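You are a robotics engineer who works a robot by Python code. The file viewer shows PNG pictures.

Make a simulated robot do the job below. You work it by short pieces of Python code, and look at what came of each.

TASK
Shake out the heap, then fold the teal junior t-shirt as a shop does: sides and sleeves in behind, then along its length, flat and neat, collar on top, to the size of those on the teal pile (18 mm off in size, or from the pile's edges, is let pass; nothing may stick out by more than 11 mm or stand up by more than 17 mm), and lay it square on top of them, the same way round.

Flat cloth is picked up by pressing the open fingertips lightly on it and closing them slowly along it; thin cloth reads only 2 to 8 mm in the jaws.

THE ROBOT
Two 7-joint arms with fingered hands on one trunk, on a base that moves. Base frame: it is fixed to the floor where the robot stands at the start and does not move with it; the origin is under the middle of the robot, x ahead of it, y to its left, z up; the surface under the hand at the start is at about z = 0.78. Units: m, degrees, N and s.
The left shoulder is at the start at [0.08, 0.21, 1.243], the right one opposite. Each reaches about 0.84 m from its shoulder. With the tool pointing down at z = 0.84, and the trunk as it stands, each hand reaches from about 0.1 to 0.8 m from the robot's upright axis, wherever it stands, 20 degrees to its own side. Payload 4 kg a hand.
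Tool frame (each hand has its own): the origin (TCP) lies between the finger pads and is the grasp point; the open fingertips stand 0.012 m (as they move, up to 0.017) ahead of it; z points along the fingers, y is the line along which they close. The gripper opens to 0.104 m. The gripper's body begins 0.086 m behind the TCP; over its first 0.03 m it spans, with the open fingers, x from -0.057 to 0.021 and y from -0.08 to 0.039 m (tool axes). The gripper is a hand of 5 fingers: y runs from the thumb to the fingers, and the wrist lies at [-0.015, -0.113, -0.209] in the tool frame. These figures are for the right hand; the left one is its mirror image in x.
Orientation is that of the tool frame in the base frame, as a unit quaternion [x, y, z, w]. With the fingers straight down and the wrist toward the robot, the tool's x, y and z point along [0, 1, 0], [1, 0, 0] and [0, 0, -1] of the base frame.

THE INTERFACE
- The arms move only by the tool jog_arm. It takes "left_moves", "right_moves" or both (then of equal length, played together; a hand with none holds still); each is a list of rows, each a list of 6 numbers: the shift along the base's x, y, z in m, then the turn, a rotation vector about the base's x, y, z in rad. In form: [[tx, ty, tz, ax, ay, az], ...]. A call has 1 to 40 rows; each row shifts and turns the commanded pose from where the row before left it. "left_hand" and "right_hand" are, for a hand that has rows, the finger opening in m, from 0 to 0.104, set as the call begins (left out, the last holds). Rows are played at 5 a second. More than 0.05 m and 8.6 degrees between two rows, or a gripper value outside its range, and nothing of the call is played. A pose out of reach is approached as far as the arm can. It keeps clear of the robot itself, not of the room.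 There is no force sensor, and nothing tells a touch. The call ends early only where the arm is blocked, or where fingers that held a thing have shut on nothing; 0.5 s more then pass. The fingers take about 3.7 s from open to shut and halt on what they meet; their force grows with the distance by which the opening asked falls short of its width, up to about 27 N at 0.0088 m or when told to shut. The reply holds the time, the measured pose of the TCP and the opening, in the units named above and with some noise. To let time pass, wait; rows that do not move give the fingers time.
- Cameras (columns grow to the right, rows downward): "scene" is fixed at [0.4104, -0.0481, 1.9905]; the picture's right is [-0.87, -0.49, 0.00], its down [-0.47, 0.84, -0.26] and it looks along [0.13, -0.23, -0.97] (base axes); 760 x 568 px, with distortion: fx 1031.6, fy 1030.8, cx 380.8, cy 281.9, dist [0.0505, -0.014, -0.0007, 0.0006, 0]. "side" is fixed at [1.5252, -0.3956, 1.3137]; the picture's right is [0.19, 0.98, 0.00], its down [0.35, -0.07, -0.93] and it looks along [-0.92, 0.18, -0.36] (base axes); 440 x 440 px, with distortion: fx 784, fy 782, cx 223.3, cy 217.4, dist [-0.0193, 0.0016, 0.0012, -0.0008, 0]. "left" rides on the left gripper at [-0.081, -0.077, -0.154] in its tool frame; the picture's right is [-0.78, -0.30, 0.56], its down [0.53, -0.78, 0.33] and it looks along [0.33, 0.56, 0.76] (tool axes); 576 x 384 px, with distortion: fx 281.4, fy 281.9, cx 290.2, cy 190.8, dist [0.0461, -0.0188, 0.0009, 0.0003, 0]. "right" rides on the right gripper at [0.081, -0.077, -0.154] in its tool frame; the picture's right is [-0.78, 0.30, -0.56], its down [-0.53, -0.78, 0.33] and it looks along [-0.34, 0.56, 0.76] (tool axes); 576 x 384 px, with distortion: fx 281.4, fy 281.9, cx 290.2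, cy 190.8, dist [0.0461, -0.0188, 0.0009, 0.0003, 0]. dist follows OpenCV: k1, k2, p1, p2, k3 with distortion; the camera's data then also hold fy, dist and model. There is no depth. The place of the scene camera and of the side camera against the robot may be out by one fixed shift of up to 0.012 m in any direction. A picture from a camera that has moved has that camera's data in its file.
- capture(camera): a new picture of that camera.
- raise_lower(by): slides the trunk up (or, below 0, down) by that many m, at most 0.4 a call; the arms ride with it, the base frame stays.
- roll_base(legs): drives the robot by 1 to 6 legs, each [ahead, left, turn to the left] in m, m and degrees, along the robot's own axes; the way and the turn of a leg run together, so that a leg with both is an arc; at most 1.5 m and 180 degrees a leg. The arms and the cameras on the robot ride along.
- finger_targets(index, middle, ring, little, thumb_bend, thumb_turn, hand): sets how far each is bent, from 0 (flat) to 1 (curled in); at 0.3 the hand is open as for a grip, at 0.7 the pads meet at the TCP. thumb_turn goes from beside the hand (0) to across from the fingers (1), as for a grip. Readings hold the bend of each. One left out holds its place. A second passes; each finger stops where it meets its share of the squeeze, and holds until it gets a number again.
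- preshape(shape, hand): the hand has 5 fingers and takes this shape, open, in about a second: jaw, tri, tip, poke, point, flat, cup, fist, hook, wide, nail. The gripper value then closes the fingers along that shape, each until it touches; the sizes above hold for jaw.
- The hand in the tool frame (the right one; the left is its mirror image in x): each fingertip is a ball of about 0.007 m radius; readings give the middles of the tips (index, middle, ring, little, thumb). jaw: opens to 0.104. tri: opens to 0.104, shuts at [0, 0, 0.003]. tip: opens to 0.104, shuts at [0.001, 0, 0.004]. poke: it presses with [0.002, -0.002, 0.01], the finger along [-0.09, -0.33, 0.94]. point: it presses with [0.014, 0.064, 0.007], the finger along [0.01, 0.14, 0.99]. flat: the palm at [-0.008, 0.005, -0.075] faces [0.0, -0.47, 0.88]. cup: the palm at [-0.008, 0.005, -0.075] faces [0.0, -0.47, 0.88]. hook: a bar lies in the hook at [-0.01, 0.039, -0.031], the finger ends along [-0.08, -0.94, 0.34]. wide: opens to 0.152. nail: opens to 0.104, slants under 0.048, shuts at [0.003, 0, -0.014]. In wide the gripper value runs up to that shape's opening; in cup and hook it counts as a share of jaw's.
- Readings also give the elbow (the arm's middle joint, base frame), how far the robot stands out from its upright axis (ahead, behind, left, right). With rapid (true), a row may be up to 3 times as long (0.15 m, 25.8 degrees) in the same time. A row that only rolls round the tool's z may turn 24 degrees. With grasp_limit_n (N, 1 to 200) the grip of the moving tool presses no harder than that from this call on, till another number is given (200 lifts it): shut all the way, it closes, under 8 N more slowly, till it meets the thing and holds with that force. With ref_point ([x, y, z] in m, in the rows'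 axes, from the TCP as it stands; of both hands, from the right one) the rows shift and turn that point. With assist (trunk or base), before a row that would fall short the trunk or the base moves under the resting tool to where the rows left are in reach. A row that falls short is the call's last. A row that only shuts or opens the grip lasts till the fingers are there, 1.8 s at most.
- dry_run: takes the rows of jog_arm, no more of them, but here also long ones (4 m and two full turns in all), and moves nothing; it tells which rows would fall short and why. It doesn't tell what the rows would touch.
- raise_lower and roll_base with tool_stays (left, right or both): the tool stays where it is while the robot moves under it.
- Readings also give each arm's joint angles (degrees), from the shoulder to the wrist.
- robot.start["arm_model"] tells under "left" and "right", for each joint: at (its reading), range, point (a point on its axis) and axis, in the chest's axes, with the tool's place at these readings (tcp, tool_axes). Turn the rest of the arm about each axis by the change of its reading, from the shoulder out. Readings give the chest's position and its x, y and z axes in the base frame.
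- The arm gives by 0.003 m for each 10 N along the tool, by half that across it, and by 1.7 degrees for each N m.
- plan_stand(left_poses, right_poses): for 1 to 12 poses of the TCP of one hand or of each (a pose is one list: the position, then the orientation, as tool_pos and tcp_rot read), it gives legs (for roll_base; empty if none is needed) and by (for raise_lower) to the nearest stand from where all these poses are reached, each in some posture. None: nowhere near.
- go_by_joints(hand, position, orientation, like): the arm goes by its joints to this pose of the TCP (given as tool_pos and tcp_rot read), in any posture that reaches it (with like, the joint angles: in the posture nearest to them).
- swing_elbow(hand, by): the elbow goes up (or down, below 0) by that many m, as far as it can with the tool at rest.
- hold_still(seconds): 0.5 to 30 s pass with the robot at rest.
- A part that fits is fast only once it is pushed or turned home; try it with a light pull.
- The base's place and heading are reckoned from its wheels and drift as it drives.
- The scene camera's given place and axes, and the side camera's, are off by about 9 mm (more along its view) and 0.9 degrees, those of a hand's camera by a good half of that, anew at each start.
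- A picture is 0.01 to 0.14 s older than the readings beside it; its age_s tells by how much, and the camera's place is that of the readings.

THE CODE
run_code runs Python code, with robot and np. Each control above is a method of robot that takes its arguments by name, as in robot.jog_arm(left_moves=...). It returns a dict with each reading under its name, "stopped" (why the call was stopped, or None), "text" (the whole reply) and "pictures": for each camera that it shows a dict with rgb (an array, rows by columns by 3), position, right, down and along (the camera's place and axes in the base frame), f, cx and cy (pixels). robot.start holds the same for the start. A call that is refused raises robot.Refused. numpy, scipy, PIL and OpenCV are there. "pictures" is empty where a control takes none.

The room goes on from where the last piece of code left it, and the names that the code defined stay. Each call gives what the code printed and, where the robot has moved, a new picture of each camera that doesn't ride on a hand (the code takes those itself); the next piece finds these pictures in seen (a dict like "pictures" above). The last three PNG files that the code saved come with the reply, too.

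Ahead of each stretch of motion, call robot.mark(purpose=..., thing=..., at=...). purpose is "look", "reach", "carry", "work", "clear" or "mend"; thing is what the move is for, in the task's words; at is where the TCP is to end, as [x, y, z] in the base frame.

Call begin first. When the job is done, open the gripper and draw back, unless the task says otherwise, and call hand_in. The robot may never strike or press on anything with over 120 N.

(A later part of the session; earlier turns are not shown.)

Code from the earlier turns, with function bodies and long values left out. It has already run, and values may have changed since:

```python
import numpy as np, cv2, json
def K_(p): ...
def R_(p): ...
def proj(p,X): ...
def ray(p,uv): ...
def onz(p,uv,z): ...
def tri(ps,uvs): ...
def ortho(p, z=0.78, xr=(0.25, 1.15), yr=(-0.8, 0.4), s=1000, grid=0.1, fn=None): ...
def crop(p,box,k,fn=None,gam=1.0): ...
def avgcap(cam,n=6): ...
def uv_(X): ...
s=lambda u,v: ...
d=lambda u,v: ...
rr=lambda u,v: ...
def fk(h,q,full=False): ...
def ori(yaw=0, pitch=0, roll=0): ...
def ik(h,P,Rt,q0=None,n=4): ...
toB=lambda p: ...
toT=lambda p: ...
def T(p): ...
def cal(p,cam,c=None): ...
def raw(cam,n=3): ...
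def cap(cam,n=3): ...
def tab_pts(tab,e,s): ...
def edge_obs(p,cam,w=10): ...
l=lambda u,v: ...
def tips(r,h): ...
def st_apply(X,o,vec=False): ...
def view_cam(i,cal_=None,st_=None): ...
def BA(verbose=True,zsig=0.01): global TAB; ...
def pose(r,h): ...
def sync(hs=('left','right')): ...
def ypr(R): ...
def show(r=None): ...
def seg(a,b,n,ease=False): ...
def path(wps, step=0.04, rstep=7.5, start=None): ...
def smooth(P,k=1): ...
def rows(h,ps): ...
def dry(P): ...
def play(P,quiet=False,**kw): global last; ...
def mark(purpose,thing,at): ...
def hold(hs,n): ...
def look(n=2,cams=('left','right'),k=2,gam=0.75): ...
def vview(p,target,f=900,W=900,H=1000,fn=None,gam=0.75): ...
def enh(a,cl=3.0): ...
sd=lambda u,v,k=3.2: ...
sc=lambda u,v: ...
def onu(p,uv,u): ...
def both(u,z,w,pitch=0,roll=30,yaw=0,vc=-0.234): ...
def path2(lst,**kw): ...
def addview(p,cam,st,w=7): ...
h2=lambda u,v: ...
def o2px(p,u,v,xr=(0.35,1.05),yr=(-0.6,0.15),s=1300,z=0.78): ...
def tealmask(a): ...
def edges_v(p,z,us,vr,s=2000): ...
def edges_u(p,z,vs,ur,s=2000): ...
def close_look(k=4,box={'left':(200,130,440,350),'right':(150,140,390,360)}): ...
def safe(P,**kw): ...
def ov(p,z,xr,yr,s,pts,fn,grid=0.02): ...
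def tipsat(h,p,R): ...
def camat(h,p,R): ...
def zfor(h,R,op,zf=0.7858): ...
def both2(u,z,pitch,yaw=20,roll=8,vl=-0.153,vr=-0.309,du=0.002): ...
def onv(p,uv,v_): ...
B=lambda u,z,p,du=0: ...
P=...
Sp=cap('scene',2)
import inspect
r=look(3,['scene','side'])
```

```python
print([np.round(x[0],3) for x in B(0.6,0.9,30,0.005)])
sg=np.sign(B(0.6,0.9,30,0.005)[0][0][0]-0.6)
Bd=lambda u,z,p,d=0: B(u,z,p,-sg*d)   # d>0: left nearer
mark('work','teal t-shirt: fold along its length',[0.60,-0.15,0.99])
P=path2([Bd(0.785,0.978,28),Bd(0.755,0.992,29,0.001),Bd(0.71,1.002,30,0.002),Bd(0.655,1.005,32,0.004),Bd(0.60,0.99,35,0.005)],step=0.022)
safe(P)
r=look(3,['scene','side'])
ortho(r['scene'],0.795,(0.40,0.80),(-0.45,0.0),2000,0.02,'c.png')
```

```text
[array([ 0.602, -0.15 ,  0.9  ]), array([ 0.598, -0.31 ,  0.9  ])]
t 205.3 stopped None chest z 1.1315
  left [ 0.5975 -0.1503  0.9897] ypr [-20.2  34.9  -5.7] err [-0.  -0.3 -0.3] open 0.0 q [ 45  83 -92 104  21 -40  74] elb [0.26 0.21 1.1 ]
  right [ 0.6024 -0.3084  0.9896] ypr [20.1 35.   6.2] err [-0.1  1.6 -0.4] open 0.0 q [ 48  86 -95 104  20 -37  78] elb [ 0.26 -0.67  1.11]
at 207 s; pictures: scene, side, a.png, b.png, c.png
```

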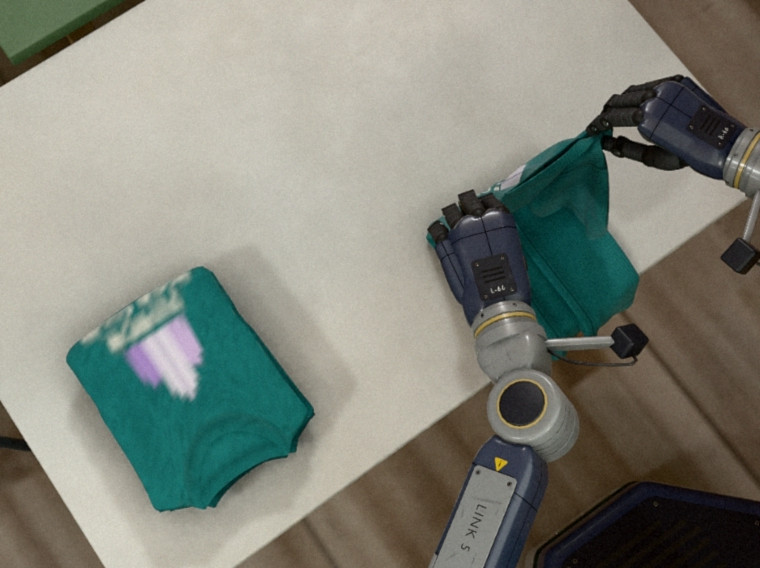

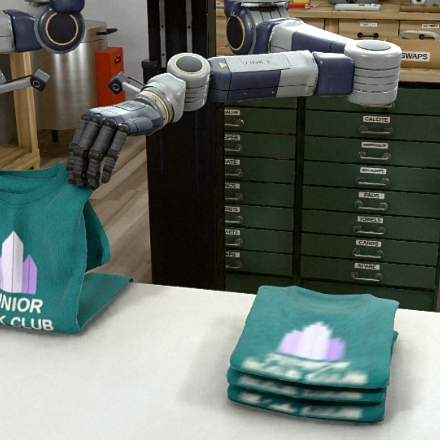

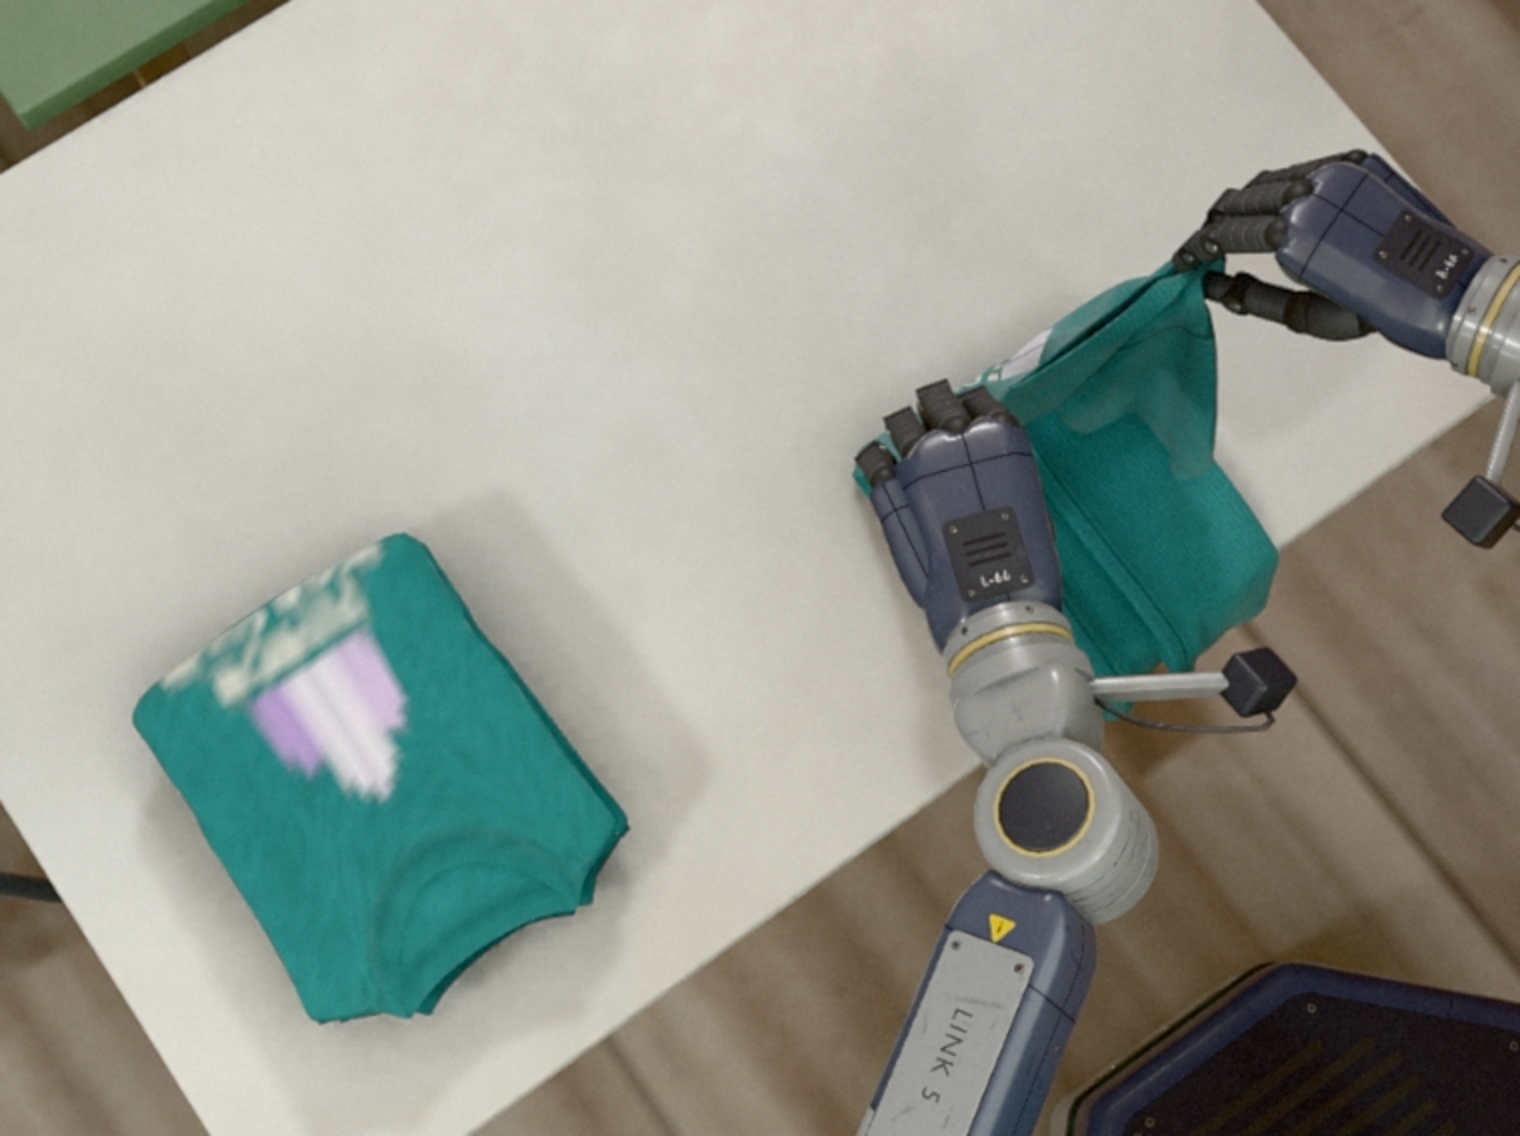

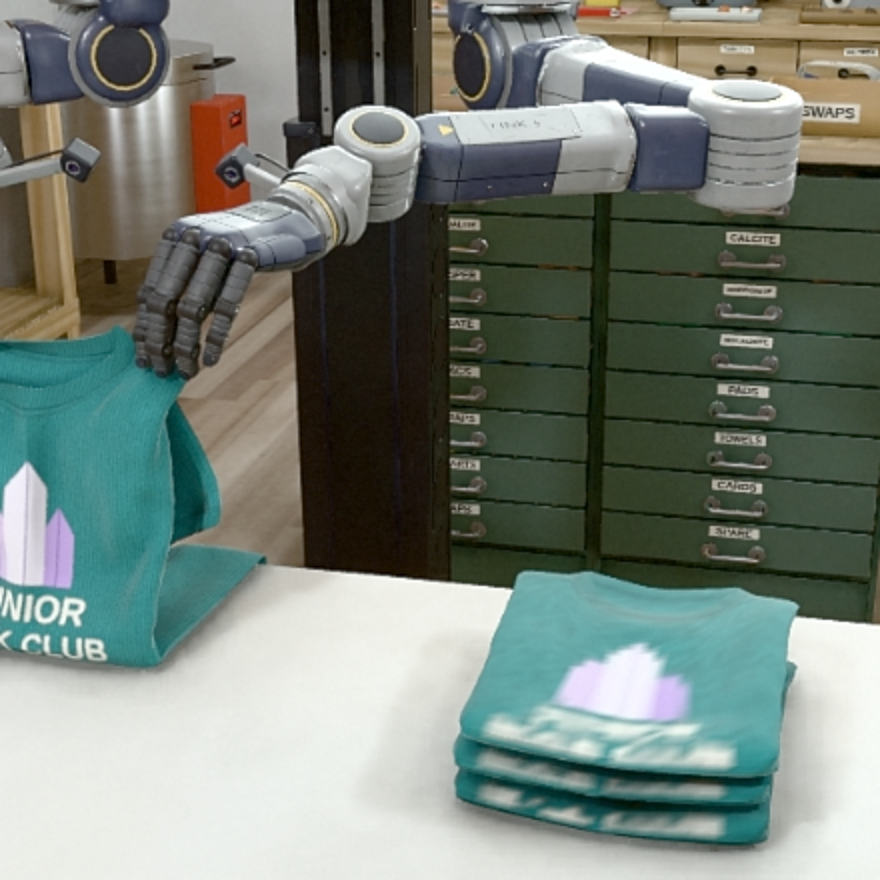

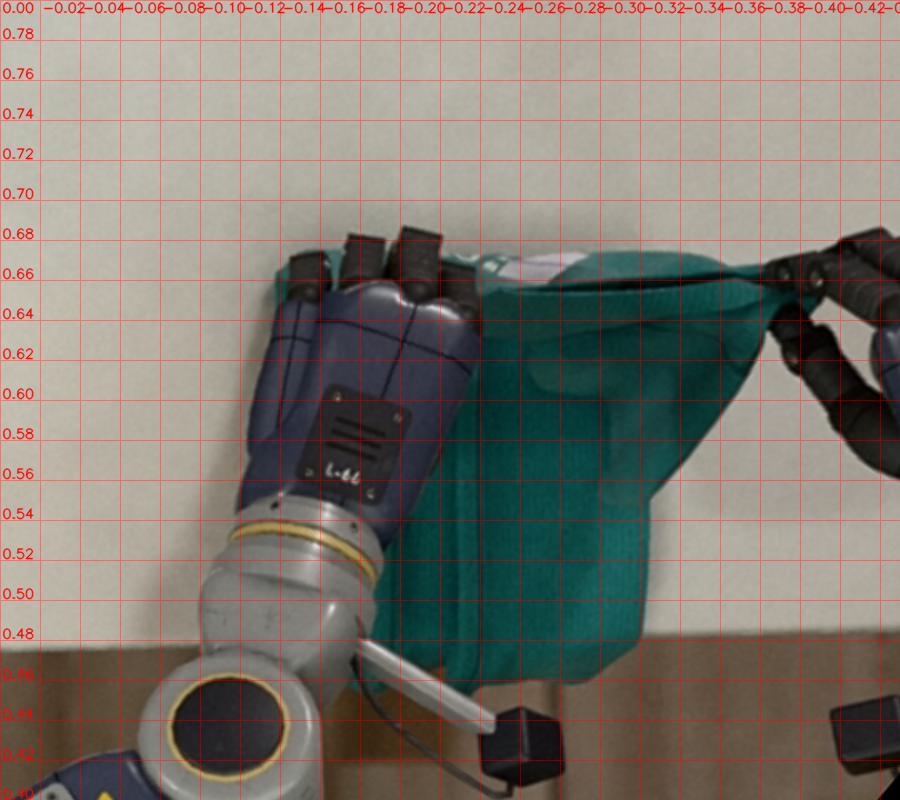

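```python
r2=look(3,['left','right'])
from PIL import Image
a=r['scene']['rgb'][100:340,440:700]
im=Image.fromarray(enh(a.astype(np.uint8))).resize((260*4,240*4),Image.BICUBIC); im.save('c.png')
```

```text
at 207 s; pictures: a.png, b.png, c.png
```

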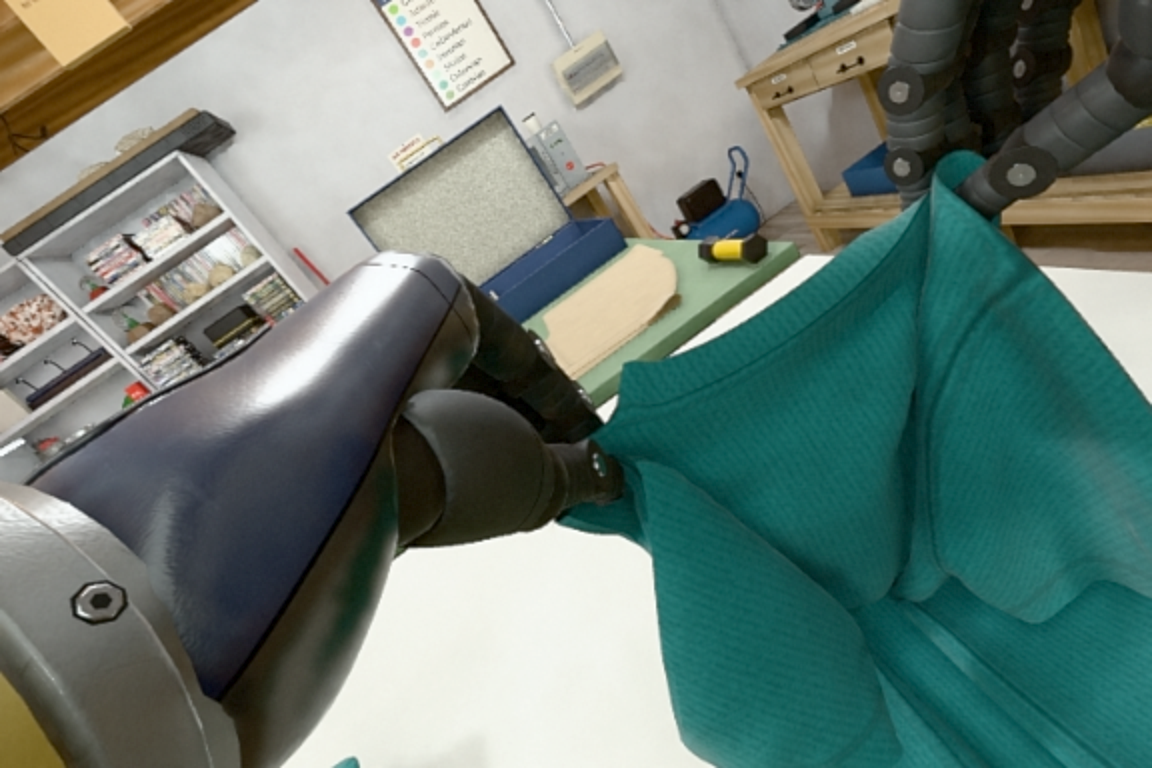

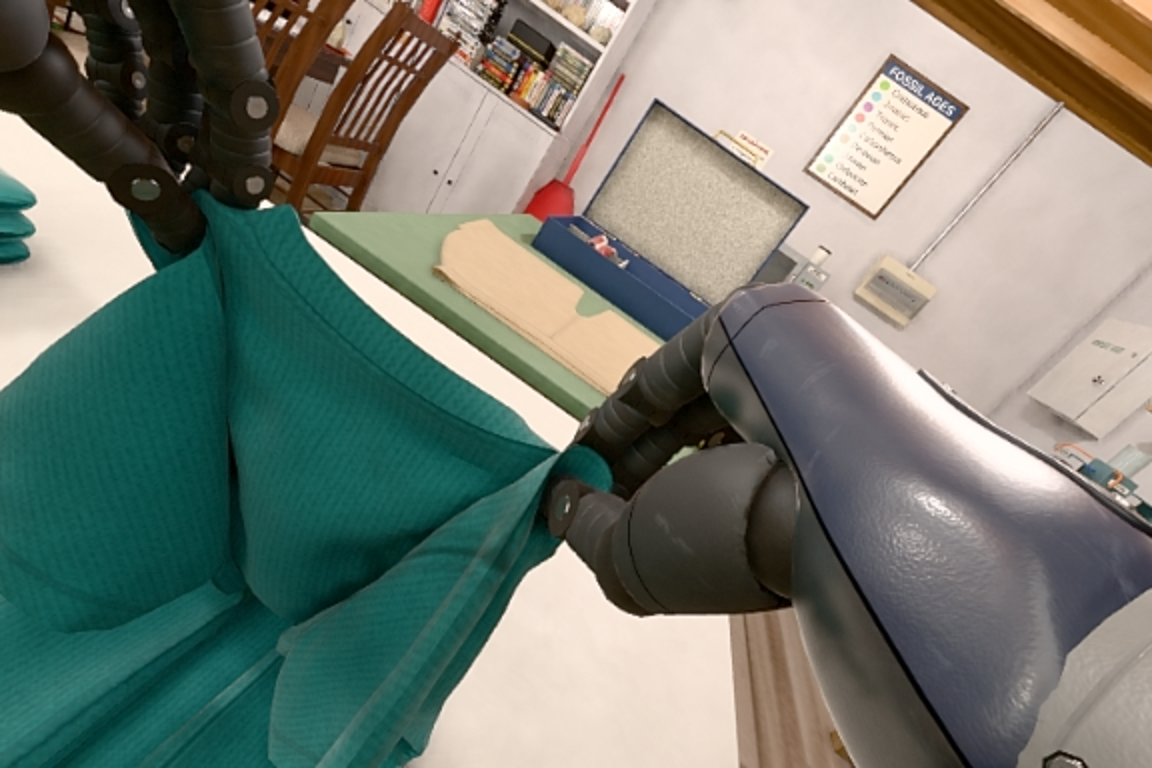

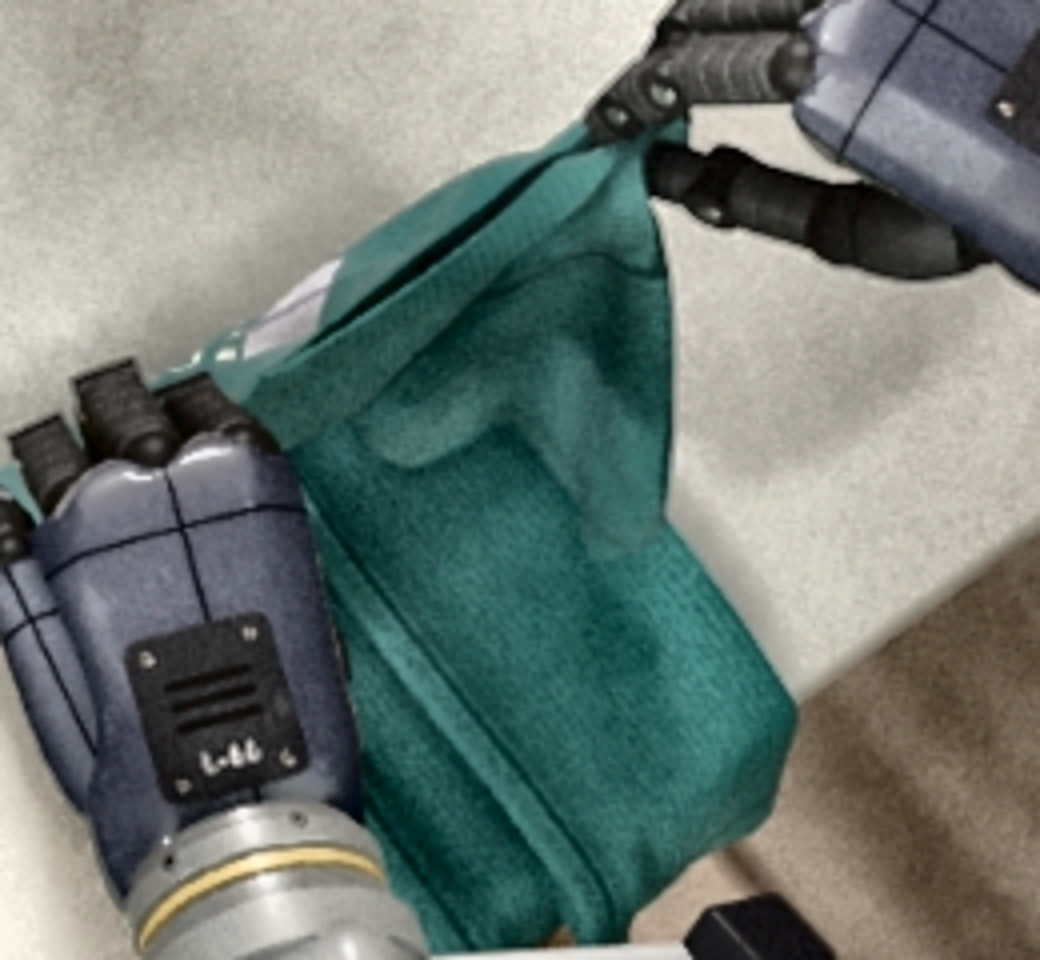

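```python
rs=look(3,['scene','side'])
rh=look(3,['left','right'])
a=rs['side']['rgb'][150:350,0:200]
Image.fromarray(enh(a.astype(np.uint8))).resize((1000,1000),Image.BICUBIC).save('c.png')
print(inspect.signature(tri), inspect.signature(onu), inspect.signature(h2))
```

```text
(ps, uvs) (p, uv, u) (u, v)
at 207 s; pictures: a.png, b.png, c.png
```

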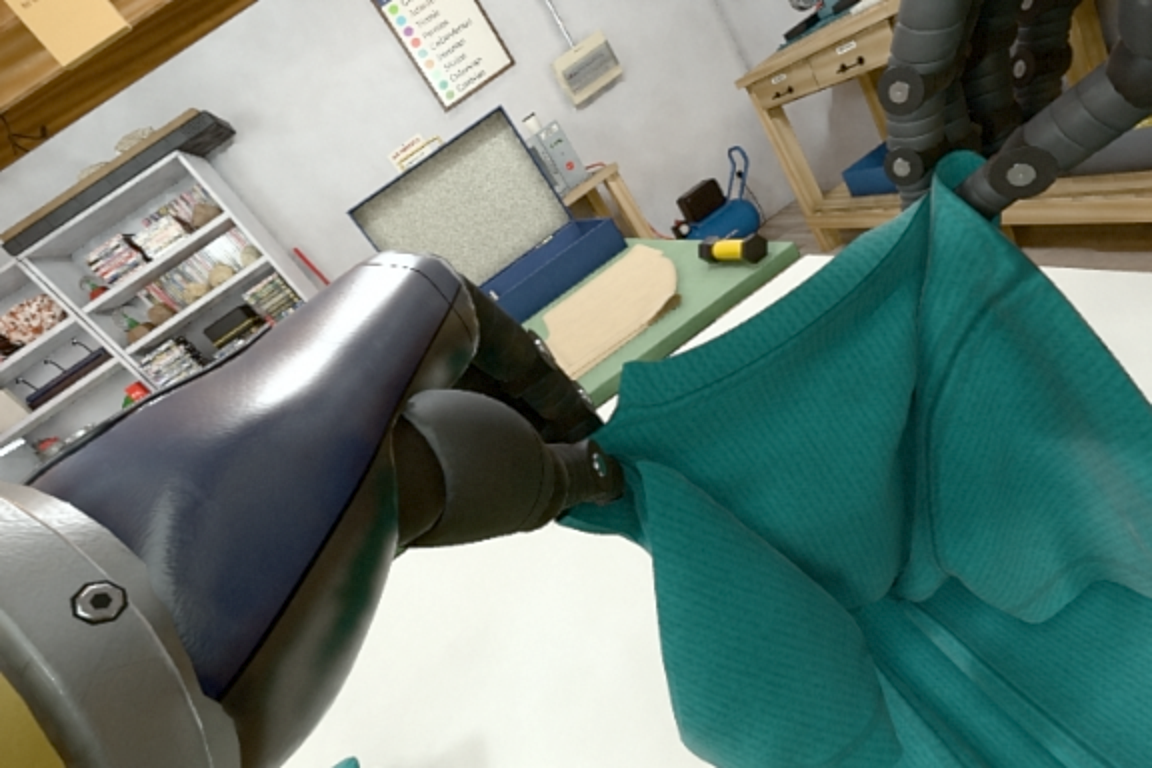

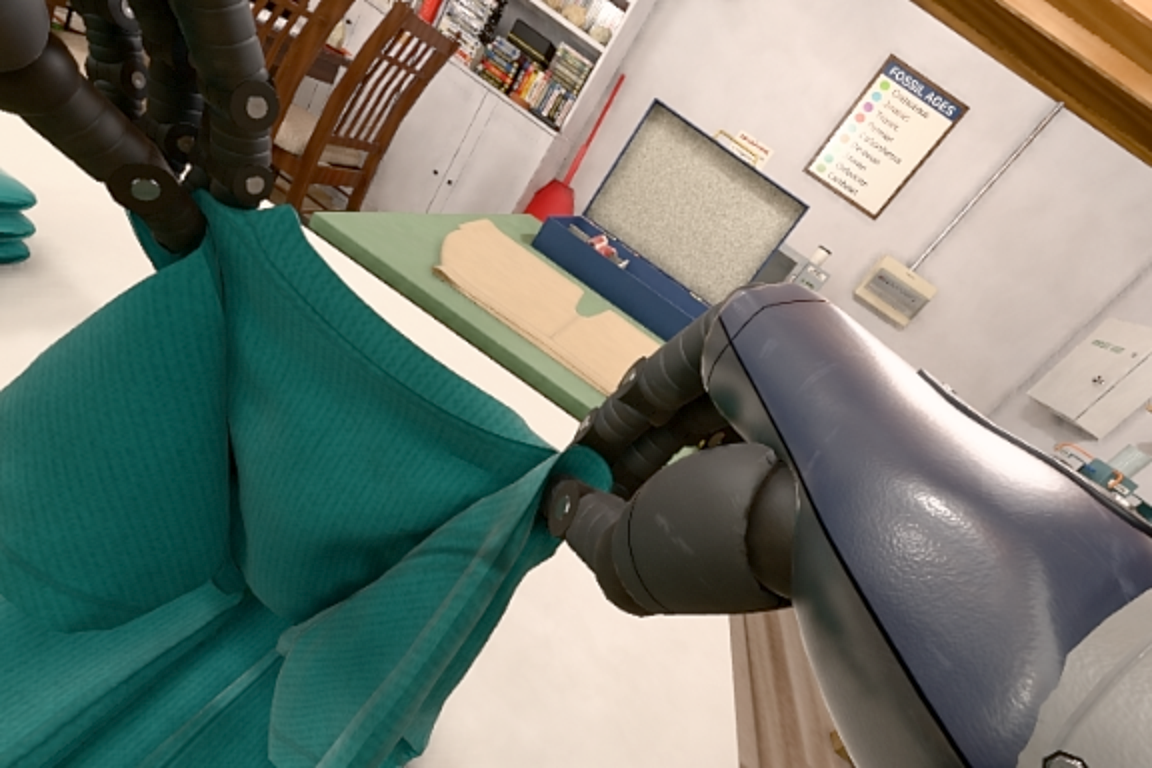

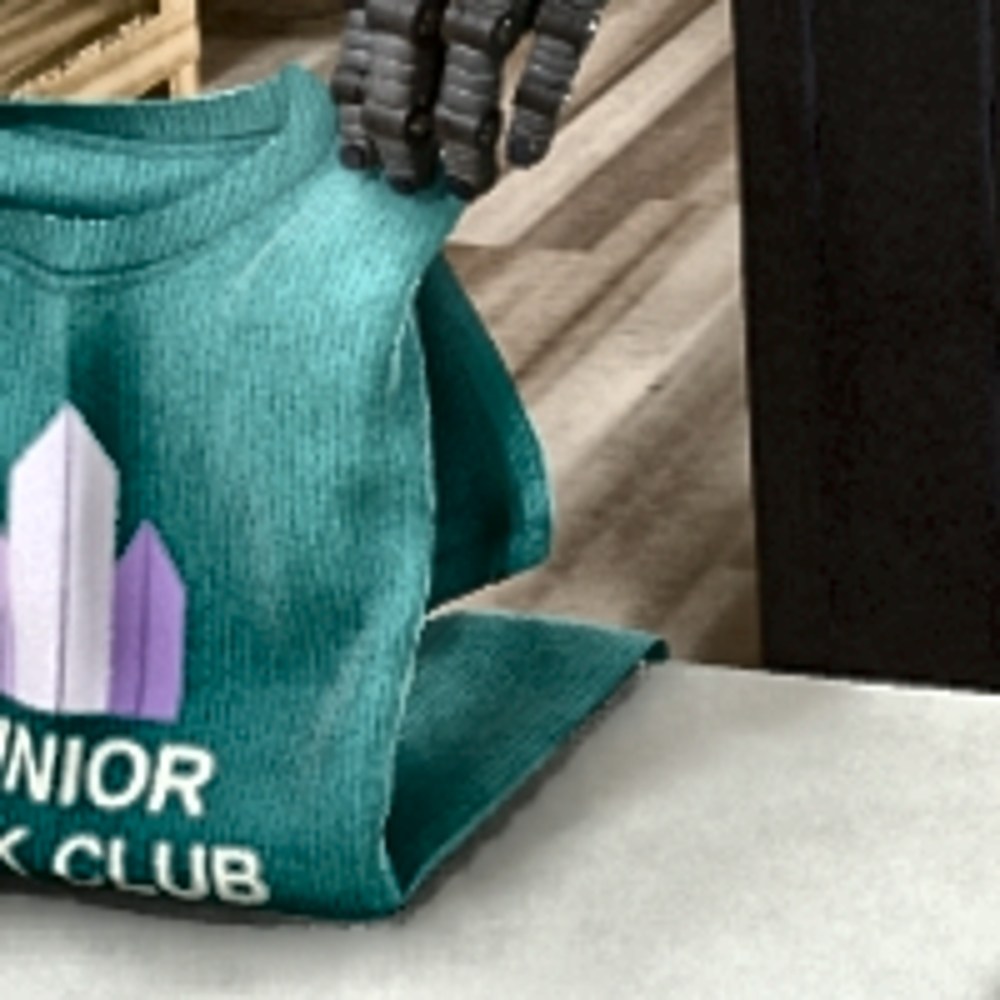

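```python
print('left cuff', tri([rs['side'],rh['left']],[(109.5,252),h2(683,742)]))
print('left cuff2', tri([rs['side'],rh['left']],[(109,262),h2(715,768)]))
print('right cuff', tri([rs['scene'],rh['right']],[(440+662/4,100+525/4),h2(422,750)]))
print('right cuff inner', tri([rs['scene'],rh['left']],[(440+410/4,100+465/4),h2(1040,622)]))
print('fold left', onv(rs['side'],(80,331),-0.13))
```

```text
left cuff (array([ 0.59350671, -0.11637028,  0.88074044]), [0.0003999038748458584, 0.00039990387484586335])
left cuff2 (array([ 0.59069316, -0.11964111,  0.86345402]), [8.853225080502663e-05, 8.853225080511622e-05])
right cuff (array([ 0.53923173, -0.2925611 ,  0.92737643]), [0.021687862954893687, 0.021687862954893677])
right cuff inner (array([ 0.60687604, -0.27223878,  0.7910351 ]), [0.00032521552164234245, 0.0003252155216421936])
fold left [[ 0.68071781 -0.13        0.79757091]]
at 207 s; pictures: none, as the robot has not moved
```

```python
print('left cuff inner', tri([rh['left'],rh['right']],[h2(900,752),h2(70,630)]))
print('left underarm', tri([rh['left'],rh['right']],[h2(880,660),h2(232,590)]))
for z in [0.84,0.86,0.88,0.90]:
    print(z, onz(rs['scene'],(440+662/4,100+525/4),z), onz(rs['scene'],(440+600/4,100+558/4),z), onz(rh['right'],h2(422,750),z), onz(rh['right'],h2(285,650),z))
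def camd(L,Rr):
    return np.linalg.norm(np.array(camat('left',*L))-np.array(camat('right',*Rr)))
for vl,vr,yl,yr,pl,pr in [(-.15,-.31,20,20,40,40),(-.178,-.302,20,20,40,40),(-.178,-.302,20,30,40,40),(-.178,-.302,20,35,40,40),(-.178,-.302,20,25,32,50),(-.178,-.302,25,28,40,40)]:
    L=(np.array([0.55,vl,0.93]),ori(-yl,pl,-6)); Rr=(np.array([0.555,vr,0.93]),ori(yr,pr,6))
    print(vl,vr,yl,yr,pl,pr,np.round(camat('left',*L),3),np.round(camat('right',*Rr),3),round(camd(L,Rr),3))
```

```text
left cuff inner (array([ 0.58088837, -0.18133697,  0.82536723]), [0.0011982125448347168, 0.0011982125448346764])
left underarm (array([ 0.63167047, -0.20504006,  0.81290778]), [0.008866595690689661, 0.008866595690689785])
0.84 [[ 0.54186883 -0.30471454  0.84      ]] [[ 0.54395393 -0.28370808  0.84      ]] [[ 0.61620528 -0.32274371  0.84      ]] [[ 0.61510919 -0.2491788   0.84      ]]
0.86 [[ 0.53912979 -0.29701585  0.86      ]] [[ 0.54117835 -0.27637747  0.86      ]] [[ 0.60181292 -0.32026334  0.86      ]] [[ 0.60080649 -0.2527155   0.86      ]]
0.88 [[ 0.53639075 -0.28931715  0.88      ]] [[ 0.53840278 -0.26904687  0.88      ]] [[ 0.58742057 -0.31778297  0.88      ]] [[ 0.58650378 -0.2562522   0.88      ]]
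0.9 [[ 0.53365171 -0.28161845  0.9       ]] [[ 0.5356272  -0.26171627  0.9       ]] [[ 0.57302821 -0.31530259  0.9       ]] [[ 0.57220108 -0.2597889   0.9       ]]
-0.15 -0.31 20 20 40 40 [ 0.376 -0.165  1.007] [ 0.381 -0.295  1.007] 0.13
-0.178 -0.302 20 20 40 40 [ 0.376 -0.193  1.007] [ 0.381 -0.287  1.007] 0.094
-0.178 -0.302 20 30 40 40 [ 0.376 -0.193  1.007] [ 0.381 -0.317  1.007] 0.125
-0.178 -0.302 20 35 40 40 [ 0.376 -0.193  1.007] [ 0.383 -0.332  1.007] 0.14
-0.178 -0.302 20 25 32 50 [ 0.388 -0.195  1.028] [ 0.371 -0.304  0.978] 0.121
-0.178 -0.302 25 28 40 40 [ 0.376 -0.178  1.007] [ 0.381 -0.311  1.007] 0.134
at 207 s; pictures: none, as the robot has not moved
```

```python
def LR(u,z,p,vl,vr,yl=20,yr=20,d=0.003,rl=6,rr=6):
    return ((np.array([u-d,vl,z]),ori(-yl,p,-rl)),(np.array([u+d,vr,z]),ori(yr,p,rr)))
mark('work','teal t-shirt: fold along its length',[0.572,-0.176,0.968])
P=path2([LR(0.575,0.968,37,-0.176,-0.306,15,20)],step=0.014)
safe(P)
rs=look(3,['scene','side'])
a=rs['side']['rgb'][150:350,0:200]
rh=look(3,['left','right'])
Image.fromarray(enh(a.astype(np.uint8))).resize((1000,1000),Image.BICUBIC).save('c.png')
```

```text
t 208.6 stopped None chest z 1.1315
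  left [ 0.5723 -0.1762  0.968 ] ypr [-15.  37.  -6.] err [ 0.3 -0.2  0. ] open 0.0 q [ 40  73 -93 109   5 -54  80] elb [0.27 0.19 1.04]
  right [ 0.5773 -0.3052  0.9674] ypr [20.2 36.7  6.1] err [-0.7  0.8 -0.6] open 0.0 q [ 51  78 -96 109  10 -40  79] elb [ 0.25 -0.67  1.07]
at 209 s; pictures: scene, side, a.png, b.png, c.png
```

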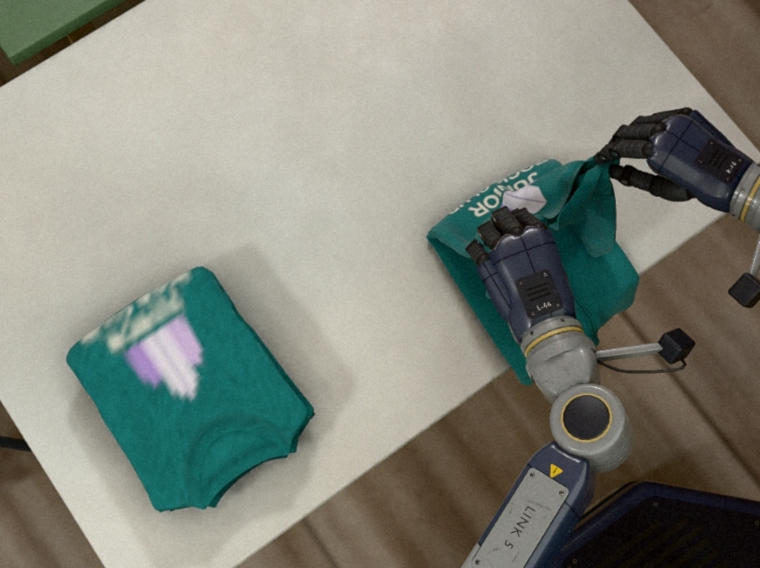

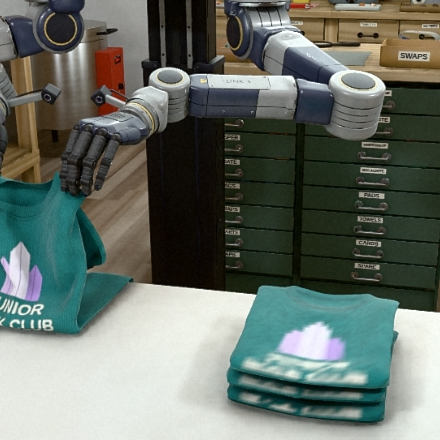

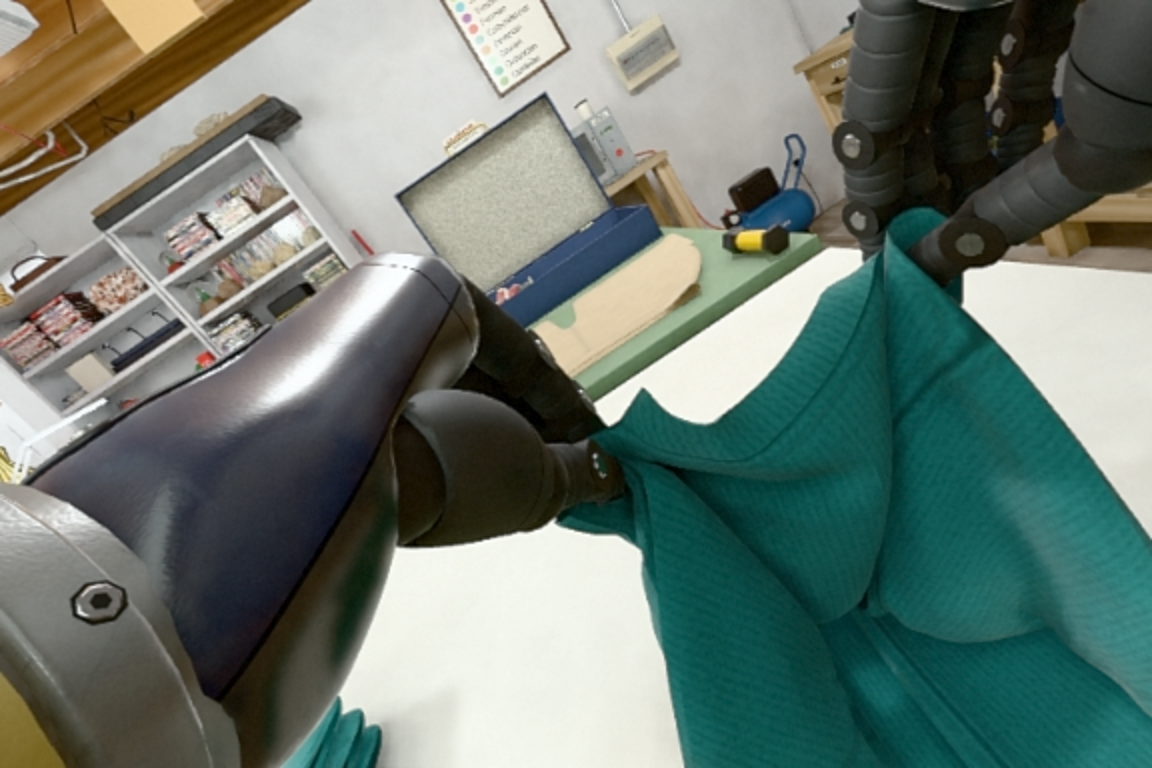

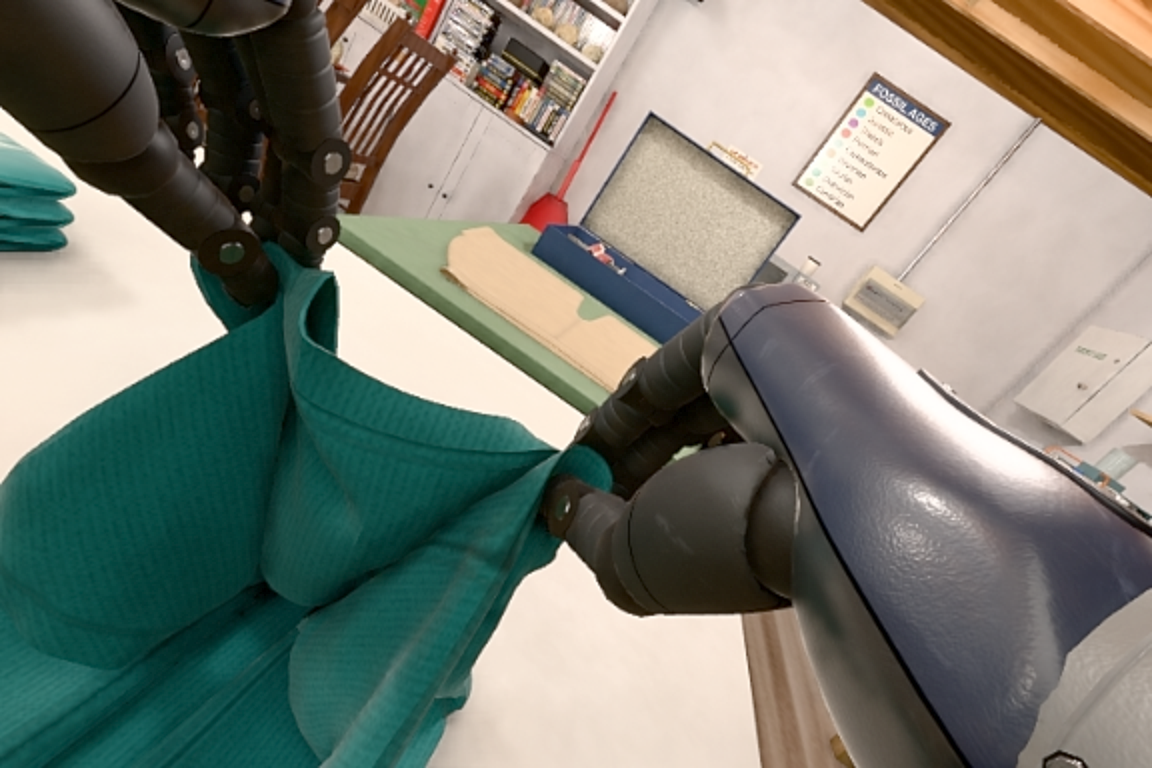

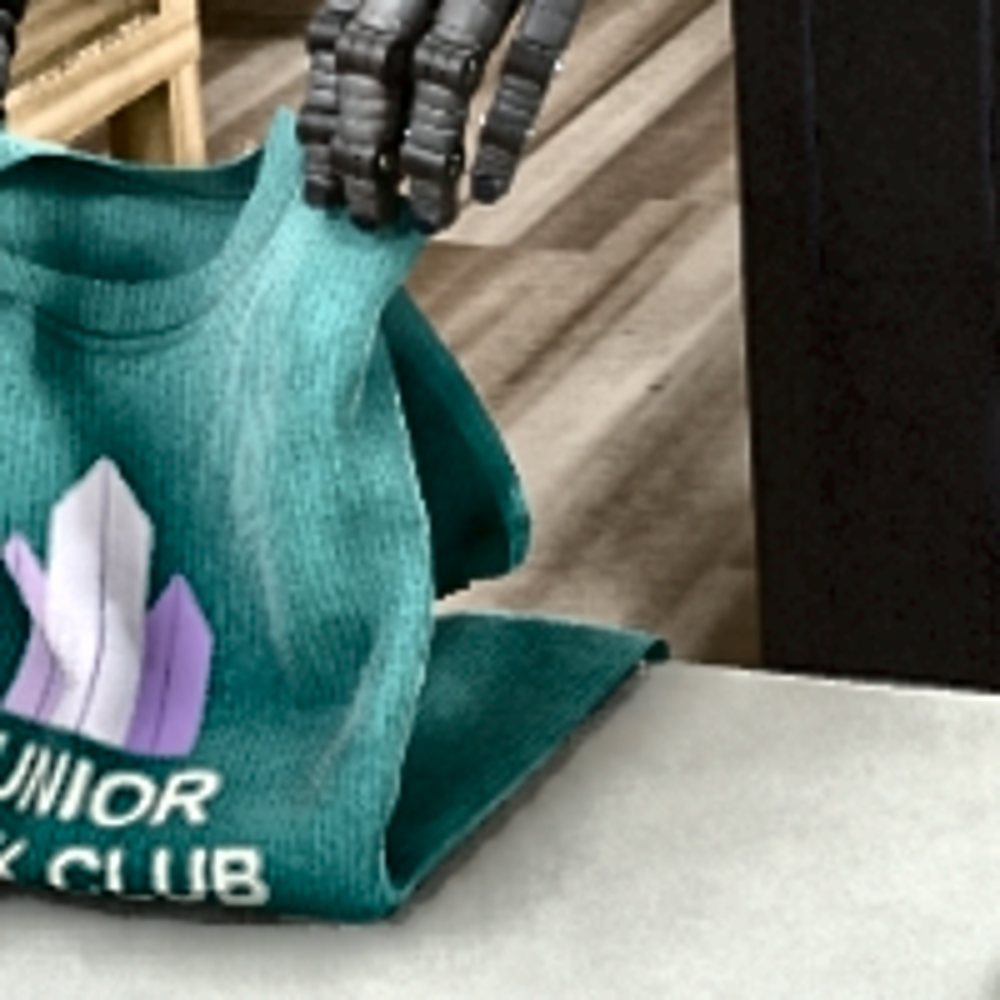

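```python
print('left cuff outer', tri([rs['side'],rh['right']],[(106,256),h2(2,560)]))
for z in [0.80,0.81,0.82,0.83]: print('left inner',z,onz(rh['right'],h2(115,665),z))
a=rs['scene']['rgb'][120:320,480:680]
im=np.array(Image.fromarray(enh(a.astype(np.uint8),4.0)).resize((1000,1000),Image.BICUBIC))
import cv2
# epipolar rays from left cam points drawn in the scene crop
cols=[(255,0,0),(255,255,0),(255,0,255),(0,0,255),(255,128,0)]
for c,px in zip(cols,[(1150,545),(1150,715),(1045,628),(970,640),(945,320)]):
    for z in np.arange(0.80,0.97,0.02):
        X=onz(rh['left'],h2(*px),z)[0]
        q=np.array(proj(rs['scene'],X)).reshape(-1)
        x,y=int((q[0]-480+.5)*5),int((q[1]-120+.5)*5)
        if 0<=x<1000 and 0<=y<1000:
            cv2.circle(im,(x,y),3,c,-1); cv2.putText(im,'%.2f'%z,(x+4,y),0,0.4,c,1)
Image.fromarray(im).save('c.png')
```

```text
left cuff outer (array([ 0.53999937, -0.15344877,  0.84534035]), [0.007090461108851813, 0.007090461108851927])
left inner 0.8 [[ 0.56419912 -0.19784788  0.8       ]]
left inner 0.81 [[ 0.55829638 -0.20142802  0.81      ]]
left inner 0.82 [[ 0.55239365 -0.20500816  0.82      ]]
left inner 0.83 [[ 0.54649091 -0.2085883   0.83      ]]
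at 209 s; pictures: c.png
```

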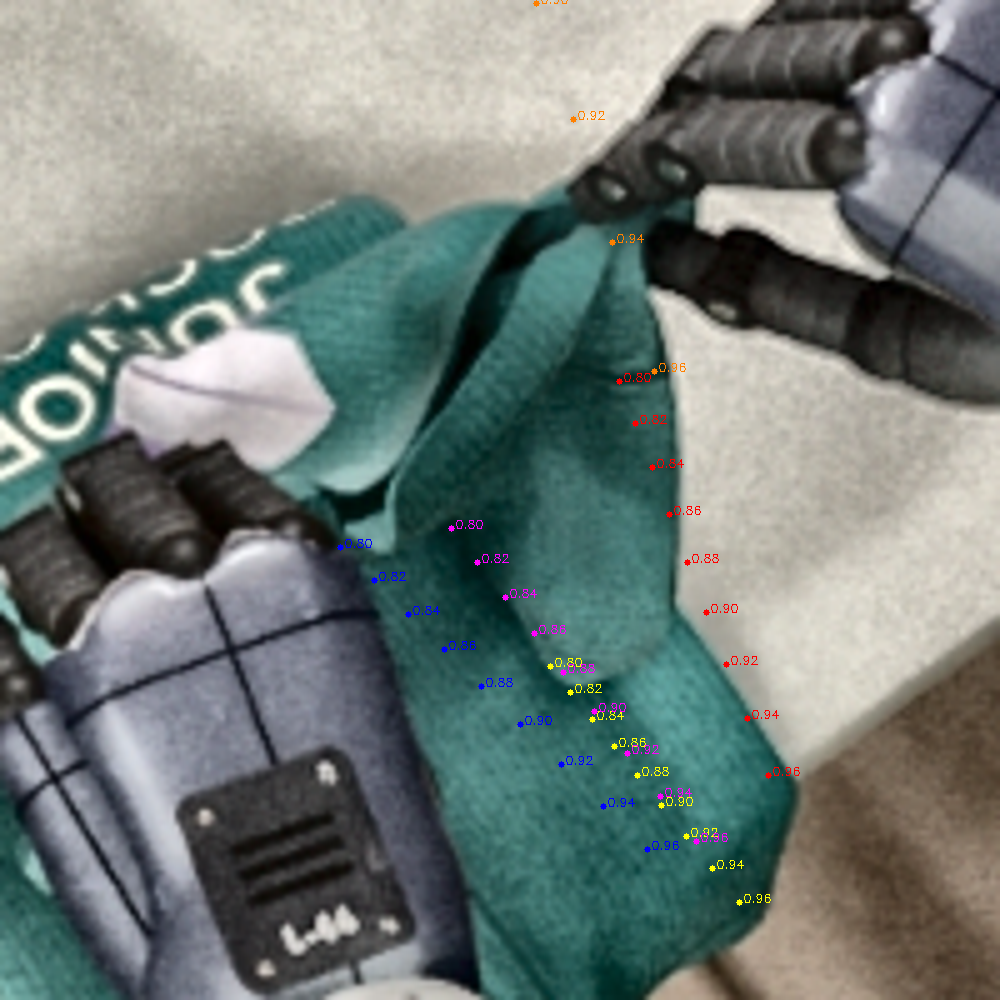

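```python
A0=LR(0.655,0.985,48,-0.174,-0.306,16,20)
sw=[LR(0.585,0.957,50,-0.172,-0.306,17,20),LR(0.523,0.900,53,-0.160,-0.308,19,20),LR(0.503,0.875,54,-0.151,-0.310,20,20)]
P=path2([A0]+sw+[LR(0.468,0.812,55,-0.150,-0.310,20,20,0.005)],step=0.03)
print(type(P), {k:len(v) for k,v in P.items()} if isinstance(P,dict) else len(P))
import dis
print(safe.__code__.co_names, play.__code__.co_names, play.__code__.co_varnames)
```

```text
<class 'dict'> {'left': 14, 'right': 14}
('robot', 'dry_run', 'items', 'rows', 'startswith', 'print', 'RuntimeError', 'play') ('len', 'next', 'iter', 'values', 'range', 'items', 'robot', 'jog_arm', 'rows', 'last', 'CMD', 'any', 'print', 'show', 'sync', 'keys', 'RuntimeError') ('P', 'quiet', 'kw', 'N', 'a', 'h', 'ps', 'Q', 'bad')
at 209 s; pictures: none, as the robot has not moved
```

```python
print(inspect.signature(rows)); print(P['left'][0])
def dry(P):
    d=robot.dry_run(**{h+'_moves':rows(h,ps) for h,ps in P.items()})
    return d['text']
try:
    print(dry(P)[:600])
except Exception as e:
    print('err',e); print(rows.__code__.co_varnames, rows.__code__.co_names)
```

```text
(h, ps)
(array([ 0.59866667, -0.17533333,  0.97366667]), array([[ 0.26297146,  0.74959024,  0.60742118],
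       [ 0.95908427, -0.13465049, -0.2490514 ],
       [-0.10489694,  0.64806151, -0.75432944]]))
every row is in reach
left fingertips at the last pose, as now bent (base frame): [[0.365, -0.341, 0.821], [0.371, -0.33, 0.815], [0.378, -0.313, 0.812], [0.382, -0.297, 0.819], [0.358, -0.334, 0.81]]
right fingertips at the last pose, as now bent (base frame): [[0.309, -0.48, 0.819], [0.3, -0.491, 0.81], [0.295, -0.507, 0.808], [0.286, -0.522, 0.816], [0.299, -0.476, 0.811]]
at 209 s; pictures: scene, side
```

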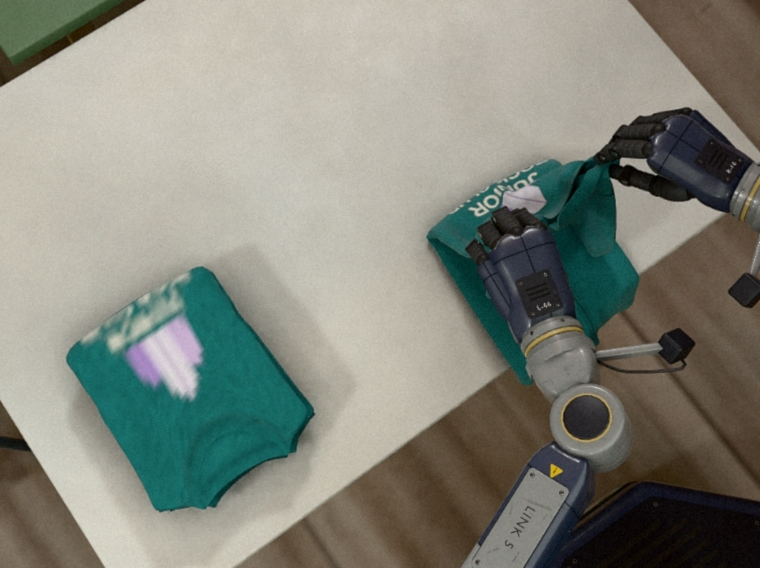

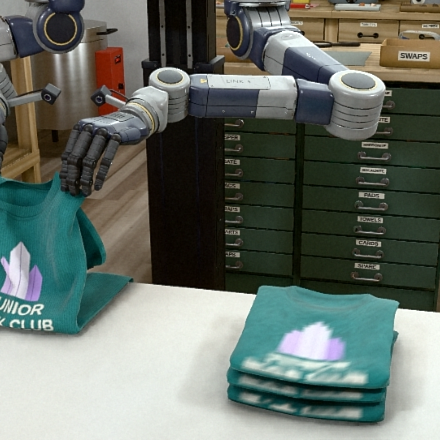

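```python
mark('work','teal t-shirt: fold along its length, sleeves trailing inside',[0.652,-0.174,0.985])
P=path2([A0],step=0.022)
safe(P)
rs=look(3,['scene','side'])
a=rs['side']['rgb'][150:350,0:200]
rh=look(3,['left','right'])
Image.fromarray(enh(a.astype(np.uint8))).resize((1000,1000),Image.BICUBIC).save('c.png')
```

```text
t 210.7 stopped None chest z 1.1323
  left [ 0.6523 -0.1747  0.9853] ypr [-15.9  48.2  -5.7] err [ 0.3 -0.7  0.3] open 0.0 q [ 36  68 -88  93 -12 -40  86] elb [0.28 0.17 1.02]
  right [ 0.6579 -0.3053  0.9847] ypr [20.2 48.2  6. ] err [-0.1  0.7 -0.3] open 0.0 q [ 44  68 -89  93  -8 -29  82] elb [ 0.26 -0.64  1.02]
at 214 s; pictures: scene, side, a.png, b.png, c.png
```

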